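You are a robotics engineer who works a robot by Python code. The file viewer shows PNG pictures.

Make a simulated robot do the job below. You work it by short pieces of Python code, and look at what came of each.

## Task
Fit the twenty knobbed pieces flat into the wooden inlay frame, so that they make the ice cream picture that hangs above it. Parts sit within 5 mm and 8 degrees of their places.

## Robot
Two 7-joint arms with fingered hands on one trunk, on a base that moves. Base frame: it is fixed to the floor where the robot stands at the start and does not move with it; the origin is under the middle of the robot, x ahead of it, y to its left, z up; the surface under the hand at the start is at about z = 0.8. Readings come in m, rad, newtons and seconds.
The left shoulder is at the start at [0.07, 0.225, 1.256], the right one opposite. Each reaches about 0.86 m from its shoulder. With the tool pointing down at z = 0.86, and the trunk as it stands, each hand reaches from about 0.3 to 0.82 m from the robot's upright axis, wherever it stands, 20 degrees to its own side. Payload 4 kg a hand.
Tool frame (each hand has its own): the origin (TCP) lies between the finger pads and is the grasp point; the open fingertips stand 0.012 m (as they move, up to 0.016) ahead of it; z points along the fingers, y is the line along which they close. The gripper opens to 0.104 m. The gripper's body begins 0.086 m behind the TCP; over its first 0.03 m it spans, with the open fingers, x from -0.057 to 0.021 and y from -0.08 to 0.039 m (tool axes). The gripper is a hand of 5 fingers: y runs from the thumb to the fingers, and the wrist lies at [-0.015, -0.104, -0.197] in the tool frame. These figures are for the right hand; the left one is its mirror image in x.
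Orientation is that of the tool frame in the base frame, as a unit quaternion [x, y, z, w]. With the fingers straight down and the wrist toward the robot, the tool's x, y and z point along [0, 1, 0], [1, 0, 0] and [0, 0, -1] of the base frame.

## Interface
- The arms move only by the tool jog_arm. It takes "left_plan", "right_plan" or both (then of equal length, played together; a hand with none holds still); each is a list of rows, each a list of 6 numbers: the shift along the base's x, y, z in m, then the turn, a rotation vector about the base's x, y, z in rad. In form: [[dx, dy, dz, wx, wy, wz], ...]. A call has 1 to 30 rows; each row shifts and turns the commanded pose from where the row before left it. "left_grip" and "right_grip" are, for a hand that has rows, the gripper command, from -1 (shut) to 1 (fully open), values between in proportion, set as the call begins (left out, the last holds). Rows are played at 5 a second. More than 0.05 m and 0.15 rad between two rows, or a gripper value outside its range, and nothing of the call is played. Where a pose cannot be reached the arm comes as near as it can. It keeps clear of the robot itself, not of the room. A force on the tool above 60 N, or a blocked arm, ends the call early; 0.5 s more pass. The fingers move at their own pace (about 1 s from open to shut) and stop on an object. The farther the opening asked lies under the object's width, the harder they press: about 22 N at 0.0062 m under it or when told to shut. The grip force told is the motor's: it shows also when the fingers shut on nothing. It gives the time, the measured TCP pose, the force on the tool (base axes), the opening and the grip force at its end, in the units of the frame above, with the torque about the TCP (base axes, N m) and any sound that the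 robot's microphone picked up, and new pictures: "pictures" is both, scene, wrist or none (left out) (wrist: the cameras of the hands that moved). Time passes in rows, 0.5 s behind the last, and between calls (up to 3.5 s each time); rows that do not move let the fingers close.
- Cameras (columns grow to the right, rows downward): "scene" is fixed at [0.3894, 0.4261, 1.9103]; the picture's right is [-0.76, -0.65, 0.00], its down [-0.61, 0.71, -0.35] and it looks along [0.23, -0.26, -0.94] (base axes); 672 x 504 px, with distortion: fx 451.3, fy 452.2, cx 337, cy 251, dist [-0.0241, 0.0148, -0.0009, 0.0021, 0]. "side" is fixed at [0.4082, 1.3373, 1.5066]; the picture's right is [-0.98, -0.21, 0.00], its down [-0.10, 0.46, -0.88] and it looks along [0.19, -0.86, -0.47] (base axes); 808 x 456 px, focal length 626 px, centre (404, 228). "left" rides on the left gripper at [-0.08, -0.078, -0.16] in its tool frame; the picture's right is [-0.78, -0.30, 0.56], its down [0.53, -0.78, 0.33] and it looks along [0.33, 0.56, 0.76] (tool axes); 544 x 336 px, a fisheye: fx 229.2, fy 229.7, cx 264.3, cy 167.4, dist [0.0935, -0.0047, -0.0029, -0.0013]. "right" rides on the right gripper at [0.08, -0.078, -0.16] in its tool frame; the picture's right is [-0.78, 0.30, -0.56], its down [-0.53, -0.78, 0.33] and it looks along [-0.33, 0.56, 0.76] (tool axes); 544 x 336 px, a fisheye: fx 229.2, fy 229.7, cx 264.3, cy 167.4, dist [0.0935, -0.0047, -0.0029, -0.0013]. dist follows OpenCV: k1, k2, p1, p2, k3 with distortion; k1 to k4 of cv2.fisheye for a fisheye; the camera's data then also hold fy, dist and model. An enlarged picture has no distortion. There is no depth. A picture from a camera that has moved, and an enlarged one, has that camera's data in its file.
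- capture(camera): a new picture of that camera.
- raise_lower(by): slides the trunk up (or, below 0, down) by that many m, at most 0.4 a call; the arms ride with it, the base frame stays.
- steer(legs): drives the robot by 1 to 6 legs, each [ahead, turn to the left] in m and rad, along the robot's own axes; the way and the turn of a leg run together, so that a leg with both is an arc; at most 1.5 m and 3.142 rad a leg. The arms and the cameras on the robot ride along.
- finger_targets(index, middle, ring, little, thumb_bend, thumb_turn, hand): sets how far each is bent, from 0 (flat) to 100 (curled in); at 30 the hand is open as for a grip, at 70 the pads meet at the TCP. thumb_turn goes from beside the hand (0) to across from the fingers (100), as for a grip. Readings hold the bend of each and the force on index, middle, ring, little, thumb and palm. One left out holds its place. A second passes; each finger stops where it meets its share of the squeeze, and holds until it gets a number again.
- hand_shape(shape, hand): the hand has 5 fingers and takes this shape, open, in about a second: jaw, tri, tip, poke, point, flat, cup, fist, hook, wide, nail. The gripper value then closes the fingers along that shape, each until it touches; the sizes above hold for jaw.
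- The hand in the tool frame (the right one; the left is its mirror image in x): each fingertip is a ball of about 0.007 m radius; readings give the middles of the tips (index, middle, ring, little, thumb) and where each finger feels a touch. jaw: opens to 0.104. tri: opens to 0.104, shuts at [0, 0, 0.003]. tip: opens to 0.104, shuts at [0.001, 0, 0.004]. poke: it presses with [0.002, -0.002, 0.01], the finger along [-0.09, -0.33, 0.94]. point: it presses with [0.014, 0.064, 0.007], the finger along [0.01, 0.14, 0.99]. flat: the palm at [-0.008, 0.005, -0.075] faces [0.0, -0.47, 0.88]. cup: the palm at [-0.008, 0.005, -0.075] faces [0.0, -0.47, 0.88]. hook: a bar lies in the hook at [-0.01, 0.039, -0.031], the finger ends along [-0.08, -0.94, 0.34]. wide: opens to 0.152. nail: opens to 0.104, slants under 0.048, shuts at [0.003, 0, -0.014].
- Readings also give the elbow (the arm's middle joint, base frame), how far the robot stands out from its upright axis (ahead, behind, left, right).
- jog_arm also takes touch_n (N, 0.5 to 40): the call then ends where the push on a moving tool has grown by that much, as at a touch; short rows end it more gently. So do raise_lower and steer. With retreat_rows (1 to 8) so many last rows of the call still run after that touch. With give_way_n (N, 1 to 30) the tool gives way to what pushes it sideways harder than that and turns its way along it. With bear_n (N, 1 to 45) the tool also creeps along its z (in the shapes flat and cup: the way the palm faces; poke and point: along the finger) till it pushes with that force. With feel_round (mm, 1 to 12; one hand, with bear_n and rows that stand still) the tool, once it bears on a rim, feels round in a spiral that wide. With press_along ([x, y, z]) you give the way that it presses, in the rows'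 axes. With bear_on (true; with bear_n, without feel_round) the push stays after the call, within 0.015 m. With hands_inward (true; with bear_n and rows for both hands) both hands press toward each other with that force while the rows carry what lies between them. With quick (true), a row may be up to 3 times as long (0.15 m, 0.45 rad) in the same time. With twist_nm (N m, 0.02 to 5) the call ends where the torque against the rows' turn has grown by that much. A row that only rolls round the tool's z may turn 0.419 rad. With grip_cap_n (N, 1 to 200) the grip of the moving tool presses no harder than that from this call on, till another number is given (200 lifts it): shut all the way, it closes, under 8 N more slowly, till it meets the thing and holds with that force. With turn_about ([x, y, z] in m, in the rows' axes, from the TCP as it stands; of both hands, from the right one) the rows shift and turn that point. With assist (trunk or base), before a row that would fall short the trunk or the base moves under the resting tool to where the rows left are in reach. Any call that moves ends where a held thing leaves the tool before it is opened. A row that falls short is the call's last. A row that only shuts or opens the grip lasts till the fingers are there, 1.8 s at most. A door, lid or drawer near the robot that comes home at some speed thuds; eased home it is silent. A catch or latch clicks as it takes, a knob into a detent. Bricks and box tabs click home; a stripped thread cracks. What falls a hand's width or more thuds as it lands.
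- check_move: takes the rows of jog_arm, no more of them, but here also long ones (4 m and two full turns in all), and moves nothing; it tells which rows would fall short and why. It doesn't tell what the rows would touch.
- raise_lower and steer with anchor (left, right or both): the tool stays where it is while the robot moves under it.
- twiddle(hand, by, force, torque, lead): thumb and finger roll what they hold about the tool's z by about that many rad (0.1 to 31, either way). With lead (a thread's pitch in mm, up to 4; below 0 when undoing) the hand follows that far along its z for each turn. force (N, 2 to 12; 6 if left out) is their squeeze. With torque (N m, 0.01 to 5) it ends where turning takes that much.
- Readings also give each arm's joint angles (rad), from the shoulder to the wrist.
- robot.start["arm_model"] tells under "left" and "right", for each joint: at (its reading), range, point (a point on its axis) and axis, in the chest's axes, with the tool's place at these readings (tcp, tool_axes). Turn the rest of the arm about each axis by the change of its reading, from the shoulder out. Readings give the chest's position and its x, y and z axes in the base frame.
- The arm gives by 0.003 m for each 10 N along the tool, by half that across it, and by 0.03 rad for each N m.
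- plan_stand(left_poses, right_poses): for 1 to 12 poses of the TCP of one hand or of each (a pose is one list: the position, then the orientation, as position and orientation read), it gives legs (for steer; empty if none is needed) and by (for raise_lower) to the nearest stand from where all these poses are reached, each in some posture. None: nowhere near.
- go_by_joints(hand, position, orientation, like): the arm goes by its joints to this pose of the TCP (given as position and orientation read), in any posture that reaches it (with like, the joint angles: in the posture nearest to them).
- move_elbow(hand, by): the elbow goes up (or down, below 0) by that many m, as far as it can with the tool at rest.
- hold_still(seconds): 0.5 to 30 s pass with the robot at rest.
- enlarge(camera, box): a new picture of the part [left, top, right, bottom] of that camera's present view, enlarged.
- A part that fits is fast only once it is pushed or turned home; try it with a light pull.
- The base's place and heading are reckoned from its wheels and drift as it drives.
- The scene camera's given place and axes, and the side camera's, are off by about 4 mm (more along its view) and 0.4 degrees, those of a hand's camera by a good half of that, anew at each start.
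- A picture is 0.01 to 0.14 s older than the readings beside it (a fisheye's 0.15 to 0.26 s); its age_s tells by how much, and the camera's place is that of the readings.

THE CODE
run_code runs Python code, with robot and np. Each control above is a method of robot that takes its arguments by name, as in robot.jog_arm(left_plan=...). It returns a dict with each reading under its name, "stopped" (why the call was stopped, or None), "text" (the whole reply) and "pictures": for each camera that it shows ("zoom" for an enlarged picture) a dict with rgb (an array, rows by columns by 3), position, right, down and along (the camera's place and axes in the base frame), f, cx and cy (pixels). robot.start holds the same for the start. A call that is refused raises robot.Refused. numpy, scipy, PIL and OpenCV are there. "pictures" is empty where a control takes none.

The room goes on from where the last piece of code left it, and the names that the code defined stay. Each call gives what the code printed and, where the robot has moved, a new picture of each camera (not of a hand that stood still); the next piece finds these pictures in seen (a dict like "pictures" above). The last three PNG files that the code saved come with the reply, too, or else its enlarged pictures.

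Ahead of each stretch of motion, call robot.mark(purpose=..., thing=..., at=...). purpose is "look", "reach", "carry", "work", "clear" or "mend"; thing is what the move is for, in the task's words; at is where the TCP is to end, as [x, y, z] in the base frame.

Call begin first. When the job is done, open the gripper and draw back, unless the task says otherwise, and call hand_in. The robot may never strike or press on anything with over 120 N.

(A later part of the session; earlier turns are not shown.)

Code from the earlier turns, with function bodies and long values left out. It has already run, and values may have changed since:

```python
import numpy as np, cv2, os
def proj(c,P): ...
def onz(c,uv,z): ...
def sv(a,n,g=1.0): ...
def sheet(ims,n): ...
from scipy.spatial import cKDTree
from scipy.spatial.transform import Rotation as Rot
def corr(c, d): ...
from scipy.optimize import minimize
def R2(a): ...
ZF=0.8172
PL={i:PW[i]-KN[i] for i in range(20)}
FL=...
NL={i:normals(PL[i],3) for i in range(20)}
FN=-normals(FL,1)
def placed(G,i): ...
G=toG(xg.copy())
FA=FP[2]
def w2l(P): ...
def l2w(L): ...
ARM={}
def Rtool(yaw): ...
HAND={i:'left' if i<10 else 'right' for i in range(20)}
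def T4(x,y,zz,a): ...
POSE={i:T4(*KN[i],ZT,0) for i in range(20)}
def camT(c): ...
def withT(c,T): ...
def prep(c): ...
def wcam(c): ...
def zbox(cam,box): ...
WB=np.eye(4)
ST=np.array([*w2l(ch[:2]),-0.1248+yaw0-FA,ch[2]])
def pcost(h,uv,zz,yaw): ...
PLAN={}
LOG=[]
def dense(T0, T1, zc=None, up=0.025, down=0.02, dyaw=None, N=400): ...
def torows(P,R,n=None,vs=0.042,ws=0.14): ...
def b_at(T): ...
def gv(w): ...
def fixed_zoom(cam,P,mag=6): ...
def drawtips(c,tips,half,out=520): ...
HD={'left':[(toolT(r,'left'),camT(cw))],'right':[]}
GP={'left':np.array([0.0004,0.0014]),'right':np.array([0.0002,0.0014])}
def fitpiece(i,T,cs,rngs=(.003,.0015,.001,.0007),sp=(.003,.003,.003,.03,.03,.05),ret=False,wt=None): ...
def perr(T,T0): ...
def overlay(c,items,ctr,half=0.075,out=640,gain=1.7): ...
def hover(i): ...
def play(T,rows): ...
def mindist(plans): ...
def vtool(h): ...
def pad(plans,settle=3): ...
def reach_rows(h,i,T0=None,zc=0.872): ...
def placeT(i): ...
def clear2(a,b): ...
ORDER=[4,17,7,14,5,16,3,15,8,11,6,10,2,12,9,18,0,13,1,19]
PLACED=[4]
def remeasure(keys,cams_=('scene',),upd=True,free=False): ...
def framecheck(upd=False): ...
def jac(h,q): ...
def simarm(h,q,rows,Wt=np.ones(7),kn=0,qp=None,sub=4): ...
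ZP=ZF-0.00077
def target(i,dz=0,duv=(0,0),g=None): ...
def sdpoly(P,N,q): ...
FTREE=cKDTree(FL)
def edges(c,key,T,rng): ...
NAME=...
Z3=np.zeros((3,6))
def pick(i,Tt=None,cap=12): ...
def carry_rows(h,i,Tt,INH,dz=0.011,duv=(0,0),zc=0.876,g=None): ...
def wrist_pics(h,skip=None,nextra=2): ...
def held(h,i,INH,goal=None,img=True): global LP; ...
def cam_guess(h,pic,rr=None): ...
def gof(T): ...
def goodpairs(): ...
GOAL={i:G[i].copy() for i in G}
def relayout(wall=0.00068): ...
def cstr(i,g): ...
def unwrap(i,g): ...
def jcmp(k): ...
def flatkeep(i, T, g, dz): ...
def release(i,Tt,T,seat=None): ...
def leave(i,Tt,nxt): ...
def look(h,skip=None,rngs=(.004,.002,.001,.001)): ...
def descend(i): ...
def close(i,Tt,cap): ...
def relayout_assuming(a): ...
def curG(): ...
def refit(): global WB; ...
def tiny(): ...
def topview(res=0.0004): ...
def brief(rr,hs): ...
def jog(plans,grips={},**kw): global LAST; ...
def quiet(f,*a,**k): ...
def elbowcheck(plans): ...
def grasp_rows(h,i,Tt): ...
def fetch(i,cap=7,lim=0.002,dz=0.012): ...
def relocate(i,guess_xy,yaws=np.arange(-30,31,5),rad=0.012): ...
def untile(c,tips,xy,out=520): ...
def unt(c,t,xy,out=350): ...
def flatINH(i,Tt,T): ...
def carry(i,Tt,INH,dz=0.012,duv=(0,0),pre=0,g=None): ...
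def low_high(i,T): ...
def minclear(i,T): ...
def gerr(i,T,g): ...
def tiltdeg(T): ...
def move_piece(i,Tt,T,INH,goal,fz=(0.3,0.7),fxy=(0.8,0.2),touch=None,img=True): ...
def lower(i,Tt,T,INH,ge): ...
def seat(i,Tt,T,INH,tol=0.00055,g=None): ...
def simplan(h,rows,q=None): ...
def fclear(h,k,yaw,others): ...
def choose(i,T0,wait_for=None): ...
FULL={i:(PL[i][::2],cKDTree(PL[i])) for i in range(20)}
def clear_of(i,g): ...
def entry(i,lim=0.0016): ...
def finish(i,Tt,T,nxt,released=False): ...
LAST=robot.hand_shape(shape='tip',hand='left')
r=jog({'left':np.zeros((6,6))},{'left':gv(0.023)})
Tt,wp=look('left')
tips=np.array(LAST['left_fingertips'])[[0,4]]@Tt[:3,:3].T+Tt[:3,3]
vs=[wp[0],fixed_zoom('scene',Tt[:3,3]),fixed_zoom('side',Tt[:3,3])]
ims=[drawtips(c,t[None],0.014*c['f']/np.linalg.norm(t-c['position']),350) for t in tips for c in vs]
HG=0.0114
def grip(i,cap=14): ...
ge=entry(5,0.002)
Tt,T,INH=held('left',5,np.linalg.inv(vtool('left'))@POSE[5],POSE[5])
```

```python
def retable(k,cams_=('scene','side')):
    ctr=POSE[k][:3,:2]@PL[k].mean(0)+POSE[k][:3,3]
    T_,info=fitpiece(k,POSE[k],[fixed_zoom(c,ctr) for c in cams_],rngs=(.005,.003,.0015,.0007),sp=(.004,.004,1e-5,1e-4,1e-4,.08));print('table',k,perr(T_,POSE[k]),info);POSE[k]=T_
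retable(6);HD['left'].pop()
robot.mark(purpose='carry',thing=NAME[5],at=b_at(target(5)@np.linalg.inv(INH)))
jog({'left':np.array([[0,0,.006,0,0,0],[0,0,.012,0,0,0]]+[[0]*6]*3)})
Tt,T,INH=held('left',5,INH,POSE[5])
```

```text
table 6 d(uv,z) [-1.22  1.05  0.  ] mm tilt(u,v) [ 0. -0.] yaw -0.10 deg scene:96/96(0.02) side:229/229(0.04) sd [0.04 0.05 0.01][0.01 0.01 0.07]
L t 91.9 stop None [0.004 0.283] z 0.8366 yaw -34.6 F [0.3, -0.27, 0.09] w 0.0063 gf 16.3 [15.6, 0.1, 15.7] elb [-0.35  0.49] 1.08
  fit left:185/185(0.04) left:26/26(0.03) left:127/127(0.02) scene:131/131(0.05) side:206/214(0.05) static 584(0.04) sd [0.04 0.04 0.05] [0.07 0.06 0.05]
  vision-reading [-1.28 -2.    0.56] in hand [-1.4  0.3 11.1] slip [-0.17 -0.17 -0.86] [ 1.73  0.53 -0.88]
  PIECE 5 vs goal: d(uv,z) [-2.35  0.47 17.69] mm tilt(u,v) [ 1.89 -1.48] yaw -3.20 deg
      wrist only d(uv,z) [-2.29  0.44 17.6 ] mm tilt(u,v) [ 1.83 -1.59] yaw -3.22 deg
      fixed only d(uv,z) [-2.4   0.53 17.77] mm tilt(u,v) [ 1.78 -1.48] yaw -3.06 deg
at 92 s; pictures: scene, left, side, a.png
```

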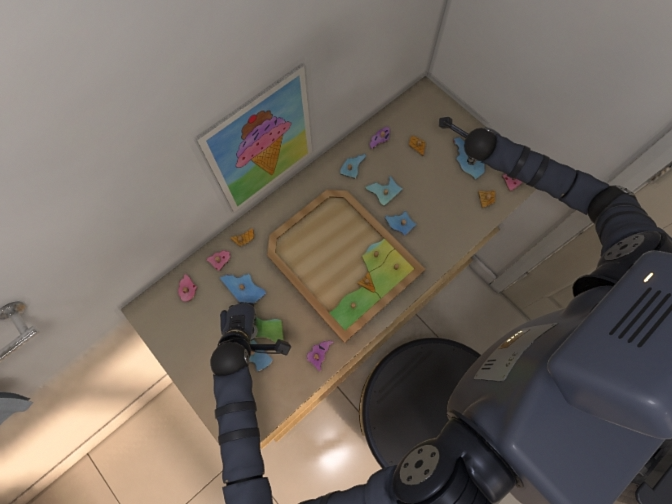

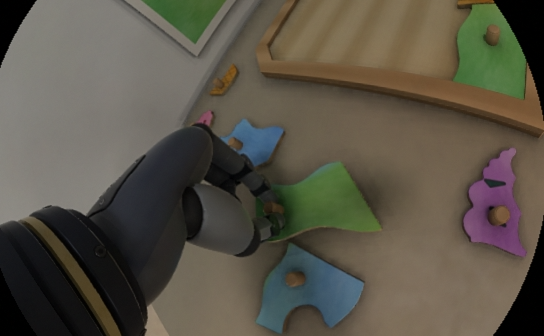

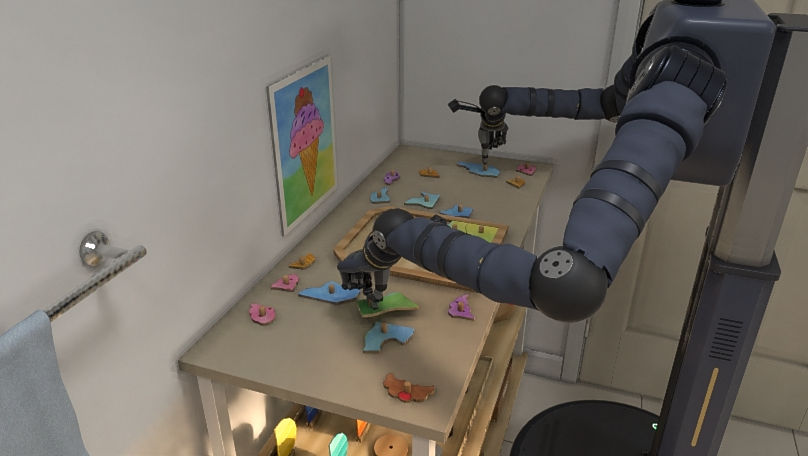

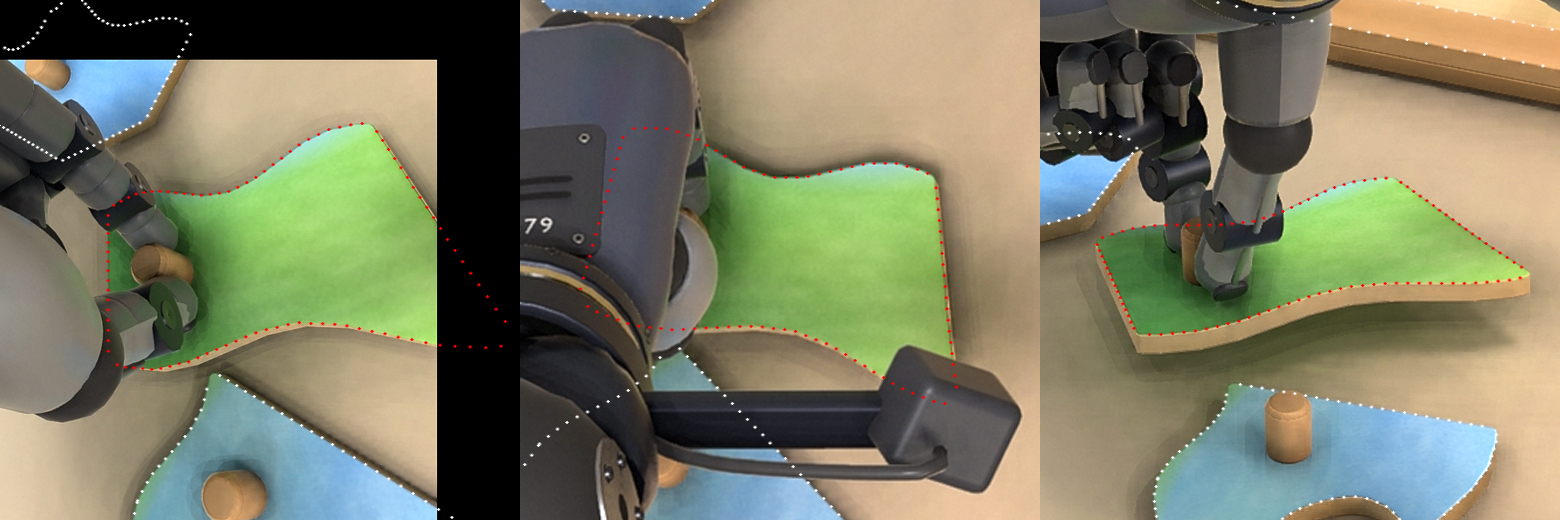

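```python
GP['left']=np.array([-0.0006,0.0013])
Tt,T,INH=carry(5,Tt,INH,0.013,g=ge)
Tt,T,INH=lower(5,Tt,T,INH,ge)
Tt,T,INH=seat(5,Tt,T,INH)
```

```text
sim elbow end [-0.35  0.32] 0.96 min v 0.321 margin 0.36
13 rows, gap to other hand 0.22 every row is in reach

L t 94.7 stop None [-0.065  0.095] z 0.8402 yaw 18.0 F [0.2, 0.08, -0.32] w 0.0064 gf 16.4 [15.7, 0.1, 15.7] elb [-0.34  0.32] 0.96
  fit left:141/141(0.06) left:48/48(0.02) left:84/85(0.04) scene:18/18(0.12) side:41/49(0.07) static 1114(0.06) sd [0.06 0.06 0.08] [0.13 0.17 0.06]
  vision-reading [ 0.03 -0.76  0.51] in hand [-2.2  0.4 11.9] slip [-0.8   0.11  0.75] [-0.09  0.83 -5.37]
  PIECE 5 vs goal: d(uv,z) [ 1.53 -2.03 12.39] mm tilt(u,v) [ 0.14 -0.55] yaw 5.26 deg
      wrist only d(uv,z) [ 1.2  -2.27 13.09] mm tilt(u,v) [1.09 0.65] yaw 5.15 deg
      fixed only d(uv,z) [ 1.18 -1.91 12.62] mm tilt(u,v) [ 0.24 -0.32] yaw 5.17 deg
  step [-1.06  2.44 -4.11] [-0.57 -0.04 -5.26]
L t 96.0 stop None [-0.065  0.098] z 0.8369 yaw 13.0 F [-0.36, -0.45, -0.48] w 0.0064 gf 16.0 [15.7, 0.0, 15.7] elb [-0.35  0.34] 0.96
  fit left:167/169(0.04) left:46/46(0.02) left:107/107(0.05) scene:105/105(0.07) side:106/108(0.06) static 1101(0.06) sd [0.05 0.05 0.09] [0.12 0.13 0.05]
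  vision-reading [-1.21 -0.59 -0.08] in hand [-2.3  0.2 11.5] slip [-0.13 -0.24 -0.36] [ 0.72 -0.77  0.07]
  PIECE 5 vs goal: d(uv,z) [-0.38  0.66  0.57] mm tilt(u,v) [0.54 0.83] yaw 0.02 deg
  clearance {-1: 0.47, 17: 0.79, 7: 1.69} height 8.30..10.30
  step [ 0.29 -0.7  -0.3 ] [-0.   -0.   -0.02]
L t 96.9 stop None [-0.067  0.097] z 0.8363 yaw 13.0 F [-0.35, 0.16, -0.01] w 0.0064 gf 15.7 [15.7, 0.0, 15.7] elb [-0.35  0.34] 0.96
  fit left:174/175(0.04) left:46/46(0.02) left:100/100(0.03) scene:111/111(0.04) side:92/99(0.06) static 1085(0.07) sd [0.05 0.04 0.08] [0.1  0.14 0.05]
  vision-reading [-0.1  -1.3   0.52] in hand [-2.3  0.2 11.7] slip [0.03 0.06 0.13] [-0.22  0.1  -0.02]
  PIECE 5 vs goal: d(uv,z) [-0.88 -0.39  0.17] mm tilt(u,v) [0.31 0.72] yaw 0.06 deg
  clearance {-1: 1.52, 17: 0.27, 7: 0.82} height 8.30..9.91
  step [ 0.93  0.27 -0.3 ] [ 0.    0.   -0.06]
L t 97.8 stop None [-0.066  0.098] z 0.8371 yaw 13.0 F [-0.13, 0.02, -0.45] w 0.0064 gf 15.4 [15.6, 0.0, 15.7] elb [-0.35  0.34] 0.96
  fit left:180/180(0.04) left:44/44(0.02) left:100/101(0.04) scene:100/101(0.07) side:106/108(0.10) static 1076(0.06) sd [0.04 0.04 0.08] [0.11 0.13 0.05]
  vision-reading [ 0.09 -0.86 -0.64] in hand [-2.3  0.2 11.6] slip [-0.01 -0.04 -0.07] [ 0.09 -0.04 -0.02]
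  PIECE 5 vs goal: d(uv,z) [-0.12  0.33  0.  ] mm tilt(u,v) [0.42 0.78] yaw 0.08 deg
  clearance {-1: 0.78, 17: 1.08, 7: 1.24} height 7.93..9.75
  step [ 0.06 -0.24 -7.84] [ 0.  0. -0.]
L t 99.2 stop None [-0.065  0.098] z 0.8281 yaw 13.0 F [0.02, 0.07, -0.65] w 0.0064 gf 15.6 [15.7, 0.0, 15.8] elb [-0.35  0.34] 0.96
  fit left:181/182(0.03) left:49/49(0.01) left:111/111(0.03) scene:76/77(0.08) side:107/107(0.06) static 1028(0.07) sd [0.05 0.05 0.08] [0.11 0.13 0.05]
  vision-reading [-0.69 -1.4   0.27] in hand [-2.3  0.2 11.5] slip [-0.01 -0.03 -0.07] [-0.03  0.02 -0.01]
  PIECE 5 vs goal: d(uv,z) [ 0.22  0.21 -0.17] mm tilt(u,v) [0.36 0.79] yaw 0.02 deg
  clearance {-1: 0.8, 17: 1.41, 7: 1.09} height -0.05..1.72
  step [-0.78  0.56 -0.33] [ 0.   -0.    0.18]
L t 100.4 stop None [-0.065  0.097] z 0.8275 yaw 13.0 F [0.16, -0.22, 0.22] w 0.0064 gf 16.1 [15.7, 0.1, 15.7] elb [-0.35  0.34] 0.96
  fit left:181/181(0.04) left:50/50(0.02) left:118/119(0.03) scene:93/93(0.05) side:121/122(0.05) static 1016(0.06) sd [0.04 0.04 0.08] [0.1  0.13 0.04]
  vision-reading [-1.03  0.23  0.73] in hand [-2.3  0.2 11.6] slip [0.04 0.01 0.1 ] [-0.11  0.04 -0.01]
  PIECE 5 vs goal: d(uv,z) [0.42 0.07 0.09] mm tilt(u,v) [0.29 0.73] yaw -0.17 deg
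  clearance {-1: 0.28, 17: 1.05, 7: 1.72} height -0.24..1.37
at 100 s; pictures: scene, left, side, a.png
```

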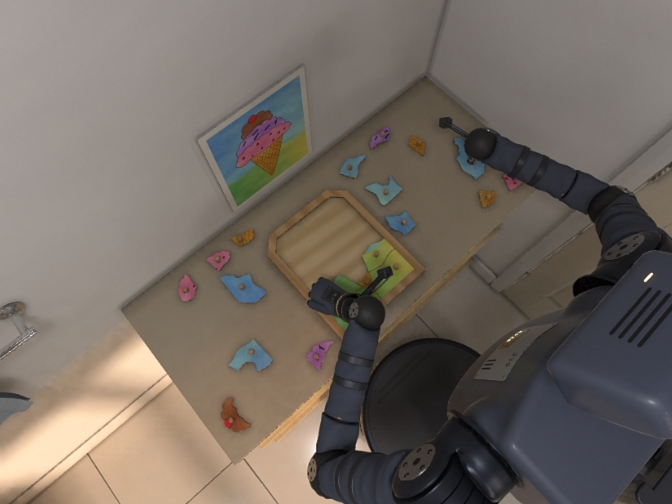

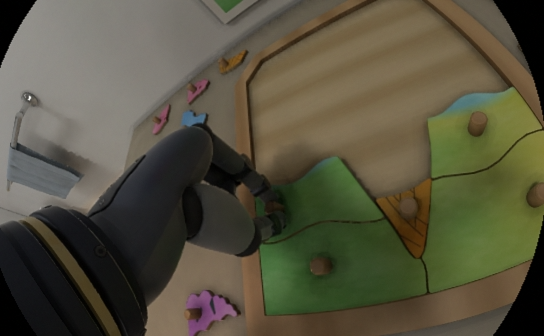

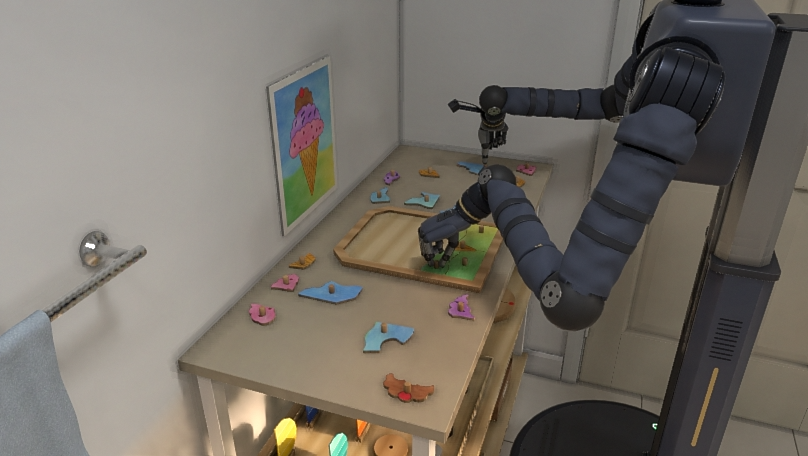

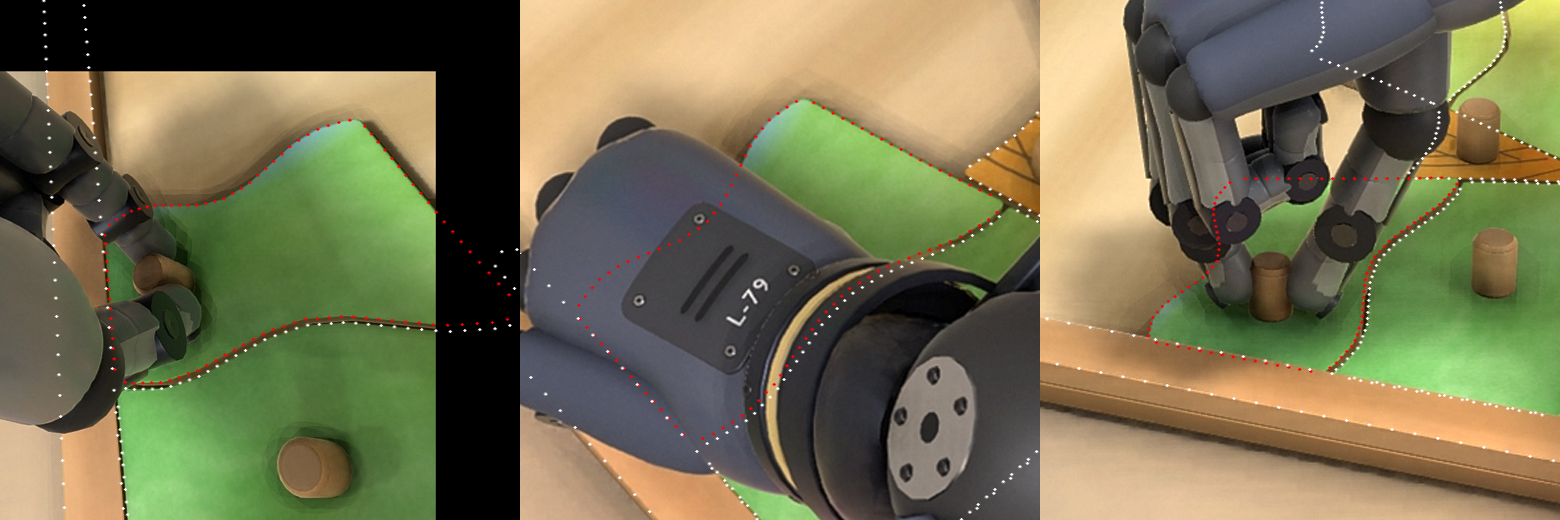

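```python
def lower(i,Tt,T,INH,ge):
    room=min(v.min() for v in clear_of(i,ge).values())
    if room<0.0013 or tiltdeg(T)>2 or gerr(i,T,ge)>0.005:
        Tt,T,INH=move_piece(i,Tt,T,INH,target(i,0.0081,g=ge),fz=(0.15,0.35,0.5),fxy=(0.8,0.2,0))
        for n in range(2):
            if minclear(i,T)>min(0.0003,room-0.0004) and tiltdeg(T)<2: break
            g=unwrap(i,gof(T));g=g+(ge-g)*0.8
            Tt,T,INH=move_piece(i,Tt,T,INH,flatkeep(i,T,g,max(0.0074,T[2,3]-ZP-0.0003)),fz=(1,),fxy=(1,))
        assert minclear(i,T)>0.0001,'no room yet'
        g=unwrap(i,gof(T));g=g+(ge-g)*[0.6,0.6,0.5]
        return move_piece(i,Tt,T,INH,flatkeep(i,T,g,0.0005),fz=(0.05,0.5,0.45),fxy=(1,0,0),touch=3)
    return move_piece(i,Tt,T,INH,target(i,0.0007,g=ge),fz=(0.1,0.2,0.4,0.3),fxy=(0.85,0.15,0,0),touch=3)
def letgo(i,Tt,T,INH):
    h=HAND[i];robot.mark(purpose='clear',thing=NAME[i],at=b_at(Tt))
    jog({h:np.zeros((2,6))},{h:gv(0.022)})
    Tf=target(i,0,g=gof(T));Tt,T2,_=quiet(held,h,i,np.linalg.inv(Tt)@Tf,Tf,False)
    print('  after release',perr(T2,target(i,g=GOAL[i])),cstr(i,unwrap(i,gof(T2))))
    POSE[i]=target(i,0,g=gof(T2))
    return Tt,T2
def finish(i,Tt,T,INH,tol=0.0013):
    Tt,T2=letgo(i,Tt,T,INH)
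    assert gerr(i,POSE[i],GOAL[i])<tol and T2[2,3]-ZP<0.0012,'moved on release'
    depart(i,Tt)
def depart(i,Tt):
    if i not in PLACED: PLACED.append(i)
    n=ORDER.index(i);nxt=ORDER[n+2];choose(nxt,Tt,ORDER[n+1])
    leave(i,Tt,nxt)
    remeasure([i]+[k for k,v in clear_of(i,curG()[i]).items() if k>=0 and v.min()<0.003])
finish(5,Tt,T,INH);tiny()
```

```text
L t 101.9 stop None [-0.065  0.097] z 0.8276 yaw 13.0 F [-0.15, 0.07, -0.04] w 0.0243 gf 0.0 [0.0, 0.0, 0.0] elb [-0.35  0.34] 0.96
  after release d(uv,z) [0.2  0.23 0.01] mm tilt(u,v) [0.21 0.07] yaw 0.02 deg {-1: 0.07, 17: 1.09, 7: 1.79}
  next 3 pick 50 place -39 elbow v 0.302 margin 0.41 finger room 0.074 cost 1.1
  sim elbow end [-0.25  0.3 ] 1.0 min v 0.302 margin 0.41
11 rows, gap 0.22 every row is in reach

L t 104.2 stop None [0.105 0.24 ] z 0.8455 yaw 50.0 F [-0.14, -0.11, -0.08] w 0.0243 gf 0.2 [0.1, 0.1, 0.1] elb [-0.25  0.3 ] 1.0
laid 5 d(uv,z) [ 0.11  0.21 -0.  ] mm tilt(u,v) [0. 0.] yaw 0.33 deg scene:134/134(0.05) sd [0.07 0.08 0.01][0.01 0.01 0.09]
laid 17 d(uv,z) [ 0.09 -0.01  0.  ] mm tilt(u,v) [-0.  0.] yaw 0.37 deg scene:191/191(0.05) sd [0.04 0.07 0.01][0.01 0.01 0.07]
laid 7 d(uv,z) [-0.6  -1.05  0.  ] mm tilt(u,v) [-0.  0.] yaw -1.14 deg scene:69/69(0.03) sd [0.09 0.07 0.01][0.01 0.01 0.23]
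at 104 s; pictures: scene, left, side, a.png
```

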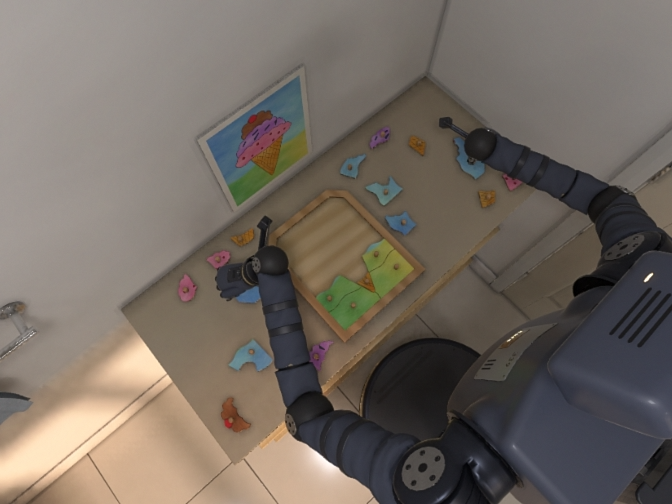

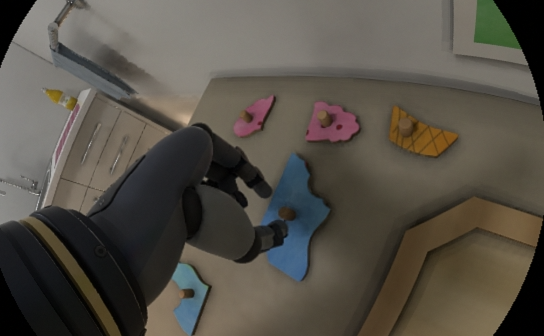

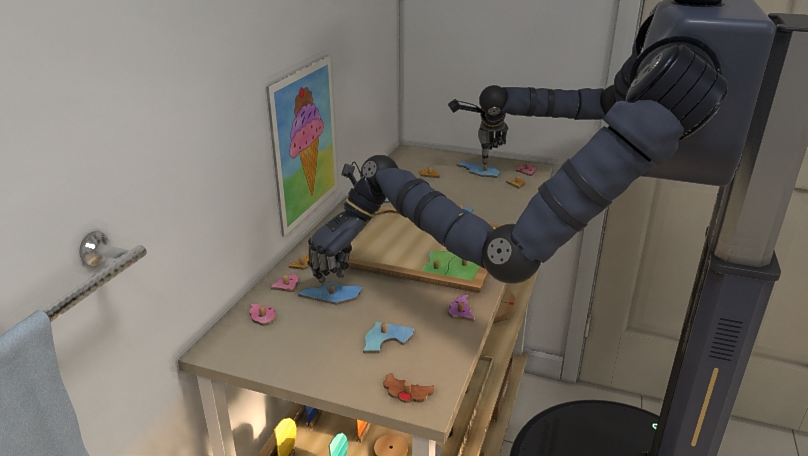

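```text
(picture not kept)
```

```python
def grip(i,cap=12):
    h=HAND[i];Tt,k=descend(i)
    if abs(k[0]-GP[h][0])>0.0015 or abs(k[2]-HG)>0.0013:
        d=Tt[:3,:3]@(k-np.r_[GP[h],HG]);jog({h:np.vstack([np.r_[d@WB[:3,:3],0,0,0],Z3])});Tt,wp=look(h);k=(np.linalg.inv(Tt)@POSE[i])[:3,3];print('  knob in tool',np.round(k*1e3,2))
    assert abs(k[0]-GP[h][0])<0.002 and abs(k[1]-GP[h][1])<0.003 and 0.010<k[2]<0.013,'off the knob'
    r=jog({h:np.zeros((5,6))},{h:-1},grip_cap_n=cap)
    assert min(r[h+'_finger forces'][k] for k in(0,4))>4 and r[h+'_gripper_width']>0.005,'weak grip'
    Tt,T,INH=quiet(held,h,i,np.linalg.inv(Tt)@POSE[i],POSE[i],False);print('  gripped:',perr(T,POSE[i]),np.round(INH[:3,3]*1e3,1))
    assert abs(INH[0,3]-GP[h][0])<0.003,'knob far off the pinch line'
    return Tt,T,INH
def do(i,cap=12,lim=0.002,dz=0.013):
    global Tt,T,INH,ge
    relayout();ge=entry(i,lim)
    Tt,T,INH=grip(i,cap)
    Tt,T,INH=carry(i,Tt,INH,dz,g=ge)
    Tt,T,INH=lower(i,Tt,T,INH,ge)
    Tt,T,INH=seat(i,Tt,T,INH)
    assert gerr(i,T,GOAL[i])<0.0012,'not at its place'
    finish(i,Tt,T,INH)
do(16,13,0.0024)
```

```text
tightest planned gaps [(np.float64(0.8), (6, 5)), (np.float64(0.83), (7, 2)), (np.float64(0.85), (18, 13))]
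  goal-nominal [ 0.25 -0.14] 0.07 {-1: 0.21} entry offset [-1.74  1.68] 0.13 {-1: 1.94}
  reg right 640 0.049 vision-reading [1.8  3.93 0.37] [0.05 0.09 0.15]
R t 105.5 stop None [-0.037 -0.463] z 0.8201 yaw -80.3 F [-0.13, -0.3, 0.3] w 0.0218 gf 0.1 [0.1, 0.0, 0.0] elb [-0.37 -0.46] 1.03
  reg right 529 0.043 vision-reading [0.32 2.4  0.39] [0.01 0.08 0.28]
  knob in tool [ 0.58  1.84 12.14] [[0.0002, 0.018, 0.004], [-0.0094, -0.004, -0.0481], [0.0003, -0.0193, 0.0027]]
R t 107.6 stop None [-0.037 -0.463] z 0.8201 yaw -80.2 F [0.23, -0.09, 0.2] w 0.0086 gf 12.8 [11.6, 0.0, 11.6] elb [-0.37 -0.46] 1.03
  gripped: d(uv,z) [0.45 2.29 0.87] mm tilt(u,v) [ 0.21 -0.91] yaw -0.53 deg [ 1.3 -0.3 11. ]
  sim elbow end [-0.22 -0.32] 1.03 min v -0.467 margin 0.75
18 rows, gap to other hand 0.11 every row is in reach

R t 110.9 stop stopped in row 15 (right hand): the held thing left the tool; the commanded pose is now the measured one [ 0.103 -0.103] z 0.8746 yaw 6.3 F [0.2, -0.7, 0.2] w 0.0002 gf 6.1 [0.0, 0.1, 0.0] elb [-0.22 -0.34] 1.04
['stopped in row 15 (right hand): the held thing left the tool; the commanded pose is now the measured one']
Traceback (most recent call last):
  File "code74", line 21, in <module>
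    do(16,13,0.0024)
    ~~^^^^^^^^^^^^^^
  File "code74", line 16, in do
    Tt,T,INH=carry(i,Tt,INH,dz,g=ge)
             ~~~~~^^^^^^^^^^^^^^^^^^
  File "code65", line 10, in carry
    r=jog(pl);assert not r['stopped']
                     ^^^^^^^^^^^^^^^^
AssertionError
at 111 s; pictures: scene, right, side, 481_zoom.png, 482_zoom.png, 483_zoom.png
```

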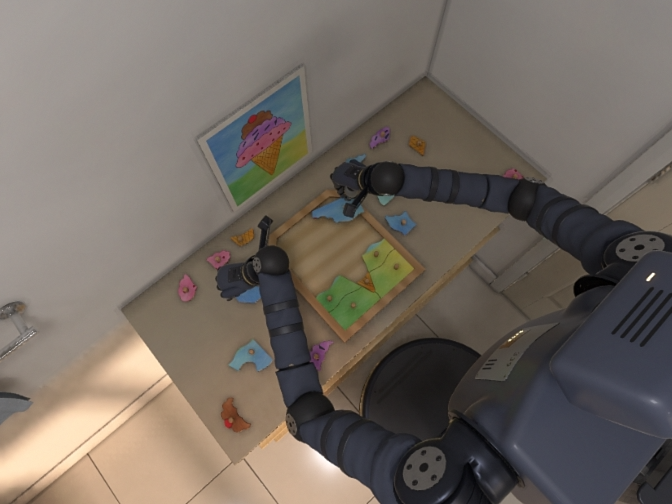

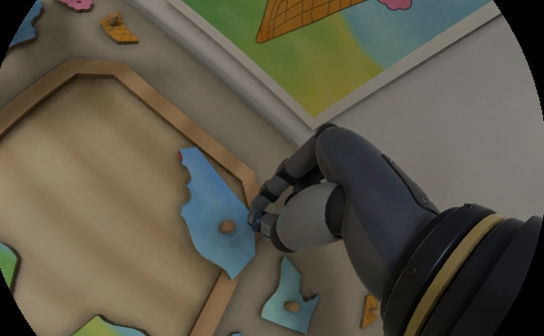

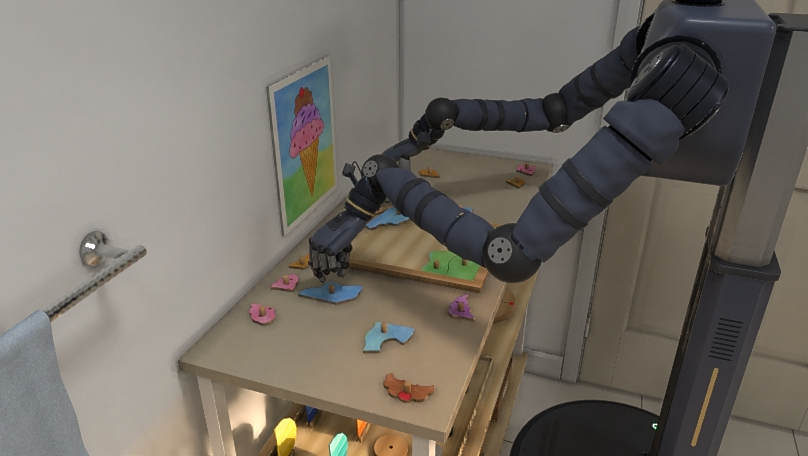

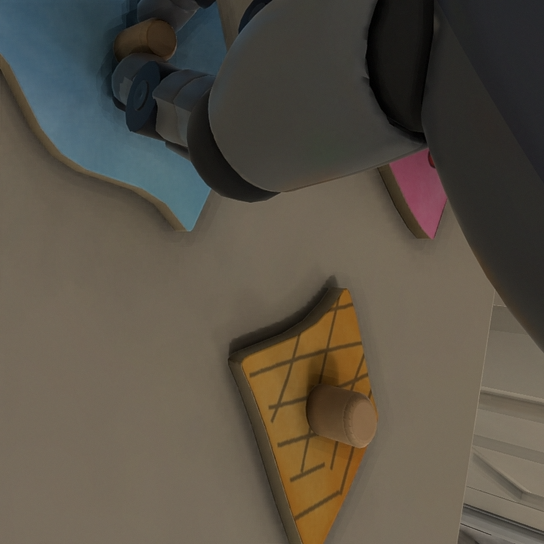

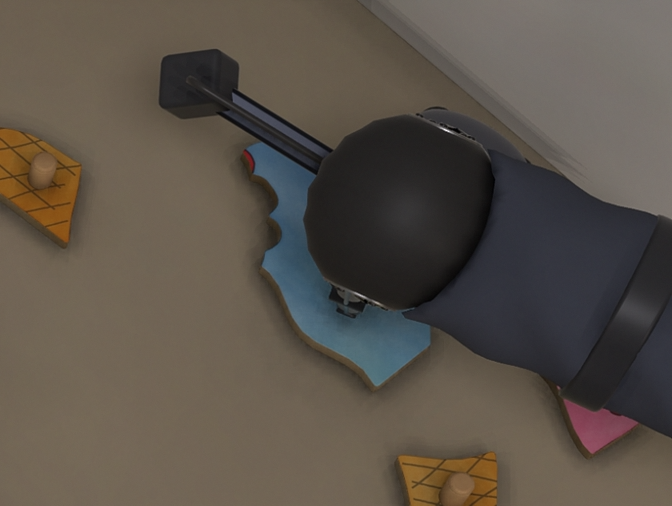

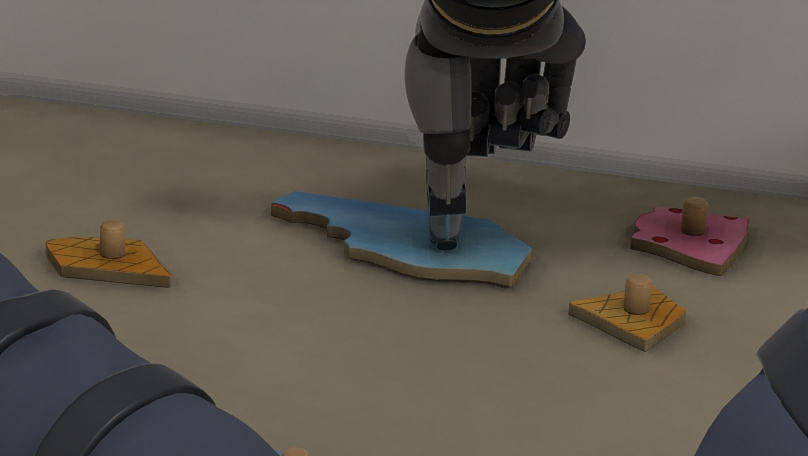

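```python
for n,l in enumerate(LOG):
    if isinstance(l,dict): continue
    h=list(l[0])[0];r=l[3]
    if r[h+'_shape']=='tip' and r.get(h+'_touch'):
        t_=r[h+'_touch'];f=r[h+'_fingertips']
        print(n,h[0],'tips',np.round(np.array(f[0])*1e3,1),np.round(np.array(f[4])*1e3,1),'touch',np.round(np.array(t_[0])*1e3,1),np.round(np.array(t_[4])*1e3,1),r[h+'_bend'],r[h+'_finger forces'][0])
print(LAST['right_fingertips'])
fz=[fixed_zoom(c,np.r_[l2w([.09,-.08]),ZF],4) for c in('scene','side')]
sv(np.hstack([overlay(c,[('F',POSE['F'],(255,255,255))],np.r_[l2w([.09,-.08]),ZF],0.11,520) for c in fz]),'a.png')
```

```text
30 r tips [ 1.  11.1  4. ] [  0.5 -10.2   3.3] touch [-0.4  6.8  3.6] [-1.3 -5.1  3.4] [67.0, 100.0, 100.0, 100.0, 68.0, 100.0] 10.9
31 r tips [ 1.  11.1  4. ] [  0.5 -10.2   3.3] touch [-0.4  7.3  2.3] [ 0.5 -4.7  3.2] [67.0, 100.0, 100.0, 100.0, 68.0, 100.0] 10.6
32 r tips [ 0.7 11.3  3.6] [  0.9 -10.    2.2] touch [-0.2  6.2  3.2] [-0.1 -4.9  2.9] [67.0, 100.0, 100.0, 100.0, 67.0, 100.0] 10.5
33 r tips [ 0.7 11.3  3.6] [  0.9 -10.    2.2] touch [-0.1  7.1  3.6] [-0.3 -5.   3.2] [67.0, 100.0, 100.0, 100.0, 67.0, 100.0] 10.6
38 l tips [-3.4  8.6  3.7] [  0.1 -12.2   2.8] touch [-2.1  6.   5.2] [-1.  -6.9  2.9] [68.0, 100.0, 100.0, 100.0, 67.0, 100.0] 15.6
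39 l tips [-3.4  8.6  3.7] [ -0.8 -12.1   2.5] touch [-2.7  5.9  4. ] [-1.2 -6.6  3.3] [68.0, 100.0, 100.0, 100.0, 66.0, 100.0] 15.6
40 l tips [-3.4  8.6  3.7] [ -2.2 -12.1   3. ] touch [-3.7  5.2  4.5] [-3.3 -6.8  3.3] [68.0, 100.0, 100.0, 100.0, 66.0, 100.0] 15.7
41 l tips [-3.4  8.6  3.7] [ -2.2 -12.1   3. ] touch [-2.4  5.1  3.9] [-3.6 -6.2  3.4] [68.0, 100.0, 100.0, 100.0, 66.0, 100.0] 15.7
42 l tips [-3.4  8.6  3.7] [ -2.2 -12.1   3. ] touch [-3.9  5.1  3.8] [-2.3 -7.6  3.6] [68.0, 100.0, 100.0, 100.0, 66.0, 100.0] 15.7
43 l tips [-3.4  8.6  3.7] [ -2.2 -12.1   3. ] touch [-2.8  6.   3.9] [-3.1 -6.6  2.7] [68.0, 100.0, 100.0, 100.0, 66.0, 100.0] 15.6
44 l tips [-3.4  8.6  3.7] [ -2.2 -12.1   3. ] touch [-3.1  4.8  3.4] [-2.9 -6.1  3. ] [68.0, 100.0, 100.0, 100.0, 66.0, 100.0] 15.7
45 l tips [-3.4  8.6  3.7] [ -2.2 -12.1   3. ] touch [-2.3  4.9  4. ] [-3.  -6.7  3.3] [68.0, 100.0, 100.0, 100.0, 66.0, 100.0] 15.7
49 r tips [1.  8.  4.5] [  0.6 -12.8   1.5] touch [0.9 4.3 4.4] [ 1.3 -7.9  1.8] [69.0, 99.0, 100.0, 100.0, 65.0, 100.0] 11.6
[[0.0024, 0.0053, 0.004], [-0.0089, -0.0042, -0.0469], [-0.025, -0.0076, -0.0567], [-0.0363, -0.0082, -0.0618], [0.0006, -0.0076, 0.0034]]
at 111 s; pictures: a.png
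```

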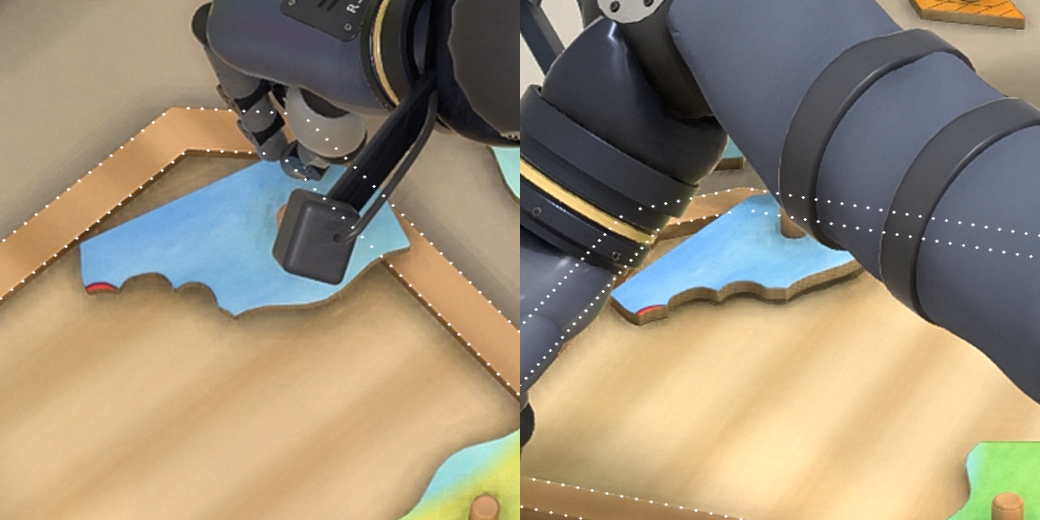

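```python
Tt,wp=look('right',16)
fz=[prep(c) for c in fz]
c=fz[0];ctr=np.r_[l2w([.09,-.08]),ZF];u,v=proj(c,ctr);k=520/(2*0.11*c['f']/((ctr-c['position'])@c['along']))
obs=(np.array([[80,241],[409,246],[237,314]])-260)/k+[u,v]
Pw=onz(c,obs,0.82)[:,:2]
Lq=placed(G,16);cand=[np.argmin(np.linalg.norm(Lq-p,axis=1)) for p in([.149,.006],[.083,-.119],[.089,-.038])]
A=PL[16][cand];a0=A-A.mean(0);b0=Pw-Pw.mean(0);an=np.arctan2((a0[:,0]*b0[:,1]-a0[:,1]*b0[:,0]).sum(),(a0*b0).sum())
T0=T4(*(Pw.mean(0)-R2(an)@A.mean(0)),0.821,an)
cw_=[corr(wcam(prep(zbox('right',[150,130,310,290]))),np.zeros(6))];cw_=[withT(cw_[0],camT(wp[0]))]
T16,info=fitpiece(16,T0,cw_+fz,rngs=(.006,.004,.003,.002,.001,.0007),sp=(.005,.005,.005,.08,.08,.05))
print(perr(T16,target(16)),info,np.array(low_high(16,T16))*1e3)
sv(np.hstack([overlay(c,[(16,T16,(255,0,0))],T16[:3,3],0.1,480) for c in cw_+fz]),'a.png')
_=framecheck()
```

```text
reg right 953 0.056 vision-reading [ 0.74  1.19 -2.31] [-0.23  0.05  0.45]
d(uv,z) [-24.47 -21.01   5.37] mm tilt(u,v) [-0.3   4.03] yaw -16.36 deg right:279/279(0.05) scene:247/247(0.08) side:120/121(0.09) sd [0.05 0.07 0.13][0.1  0.15 0.07] [-0.22000325  8.25229446]
frame d(uv,z) [0.05 0.05 0.  ] mm tilt(u,v) [-0.  0.] yaw 0.06 deg scene:264/268(0.06) scene:277/279(0.09) scene:297/299(0.06) scene:202/203(0.09) sd [0.02 0.03 0.01][0.   0.   0.02]
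at 111 s; pictures: a.png
```

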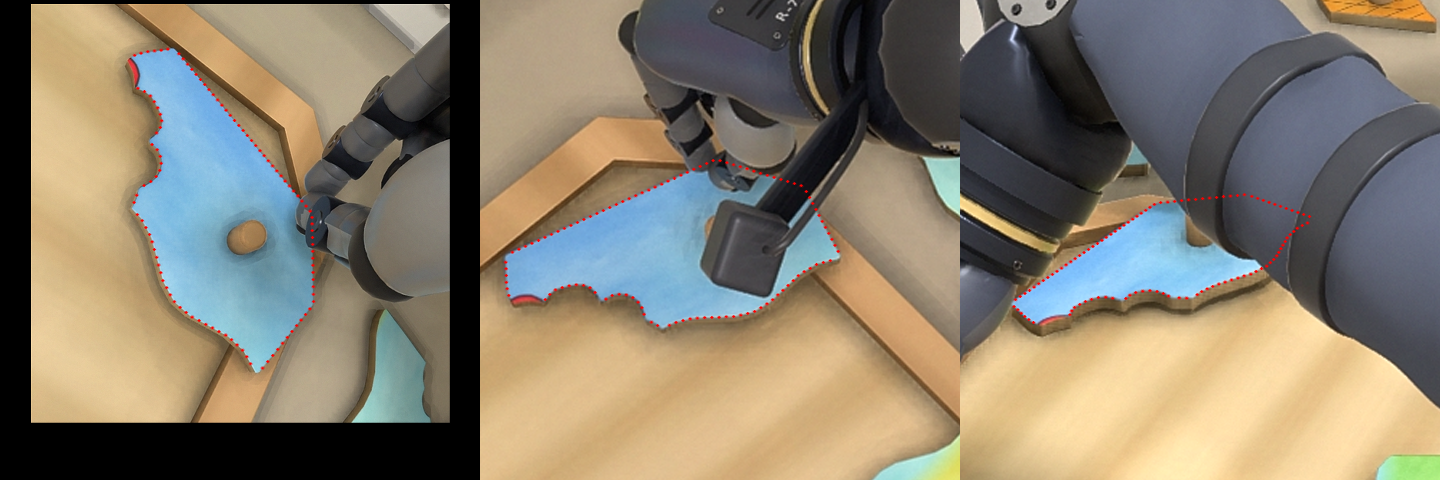

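```python
POSE[16]=T16;HG=0.0110;GP['right']=np.array([-0.0003,0.0012])
def aligned(i,yaw,hgt):
    Tp=POSE[i];R=Rot.align_vectors([Tp[:3,2]],[[0,0,1]])[0].as_matrix()@Rtool(yaw+FA)
    T=np.eye(4);T[:3,:3]=R;T[:3,3]=Tp[:3,3]-R@np.r_[GP[HAND[i]],hgt];return T
Th=aligned(16,np.radians(6),0.030)
robot.mark(purpose='mend',thing=NAME[16],at=b_at(aligned(16,np.radians(6),HG)))
jog(pad({'right':torows(*dense(Tt,Th),n=4)},3),{'right':gv(0.023)})
Tt,wp=look('right')
def descend2(i,Tt):
    h=HAND[i];k=(np.linalg.inv(Tt)@POSE[i])[:3,3];d=Tt[:3,:3]@(k-np.r_[GP[h],HG]);lat=d-Tt[:3,2]*(d@Tt[:3,2]);ax=d-lat
    D=np.outer([.8,.2,0],lat)+np.outer([.45,.38,.17],ax)
    jog({h:np.vstack([np.c_[D@WB[:3,:3],np.zeros((3,3))],Z3])})
    Tt,wp=look(h);k=(np.linalg.inv(Tt)@POSE[i])[:3,3];print('  knob in tool',np.round(k*1e3,2));return Tt,k
Tt,k=descend2(16,Tt)
def fing(h): 
    r=LAST;t_=r.get(h+'_touch');f=r[h+'_fingertips'];print('  tips',np.round(np.array(f[0])*1e3,1),np.round(np.array(f[4])*1e3,1),r[h+'_bend'][0],r[h+'_bend'][4])
assert abs(k[0]-GP['right'][0])<0.0015 and 0.0098<k[2]<0.0122
jog({'right':np.zeros((6,6))},{'right':-1},grip_cap_n=6.5);fing('right')
Tt,T,INH=held('right',16,np.linalg.inv(Tt)@POSE[16],POSE[16],False)
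jog({'right':np.array([[0,0,.004,0,0,0],[0,0,.007,0,0,0]]+[[0]*6]*3)});fing('right')
Tt,T,INH=held('right',16,INH,POSE[16])
```

```text
R t 112.4 stop None [ 0.089 -0.098] z 0.8525 yaw 5.9 F [-0.14, 0.2, 0.02] w 0.0247 gf 0.1 [0.0, 0.0, 0.0] elb [-0.23 -0.33] 1.03
  reg right 897 0.064 vision-reading [-1.56  0.55 -0.6 ] [-0.07  0.02  0.04]
R t 113.7 stop None [ 0.091 -0.097] z 0.8335 yaw 5.9 F [-0.19, -0.4, -0.38] w 0.0247 gf 0.0 [0.1, 0.1, 0.0] elb [-0.24 -0.32] 1.02
  reg right 994 0.057 vision-reading [-1.06 -0.18 -0.45] [-0.04  0.01  0.07]
  knob in tool [-0.59  0.74 11.28]
R t 115.9 stop None [ 0.091 -0.097] z 0.8337 yaw 5.9 F [0.01, -0.13, -0.14] w 0.0083 gf 6.3 [5.6, 0.0, 5.6] elb [-0.24 -0.32] 1.02
  tips [1.  8.9 3.8] [  0.4 -13.3   3.2] 67.0 66.0
  fit right:184/184(0.03) right:35/35(0.04) right:101/101(0.02) scene:133/134(0.04) side:150/153(0.04) static 640(0.06) sd [0.07 0.07 0.09] [0.09 0.07 0.08]
  vision-reading [-1.04 -0.09 -0.38] in hand [-0.6  0.2 11.3] slip [ 0.04 -0.55  0.03] [0.53 0.16 0.57]
  PIECE 16 vs goal: d(uv,z) [-0.47  0.09  0.24] mm tilt(u,v) [0.34 3.89] yaw -0.60 deg
      wrist only d(uv,z) [-0.45  0.05  0.19] mm tilt(u,v) [0.33 3.89] yaw -0.59 deg
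      fixed only d(uv,z) [-0.52  0.14  0.32] mm tilt(u,v) [0.32 3.95] yaw -0.64 deg
R t 117.0 stop None [ 0.09  -0.098] z 0.8444 yaw 5.9 F [-0.29, -0.15, -0.47] w 0.0083 gf 7.0 [5.5, 0.1, 5.5] elb [-0.23 -0.33] 1.03
  tips [0.7 9.9 4. ] [  0.4 -13.3   3.2] 67.0 66.0
  fit right:194/194(0.02) right:26/26(0.03) right:30/30(0.02) scene:106/106(0.05) side:131/131(0.04) static 470(0.07) sd [0.08 0.09 0.12] [0.11 0.09 0.1 ]
  vision-reading [-0.83  0.52 -0.59] in hand [-0.9 -0.1 11.5] slip [-0.34 -0.28  0.17] [ 2.83 -2.02  0.17]
  PIECE 16 vs goal: d(uv,z) [-1.04 -0.94 10.59] mm tilt(u,v) [3.   6.23] yaw -0.97 deg
      wrist only d(uv,z) [-1.07 -0.96 10.62] mm tilt(u,v) [3.03 6.14] yaw -0.95 deg
      fixed only d(uv,z) [-1.09 -0.83 10.64] mm tilt(u,v) [2.98 6.25] yaw -0.99 deg
at 117 s; pictures: scene, right, side, a.png
```

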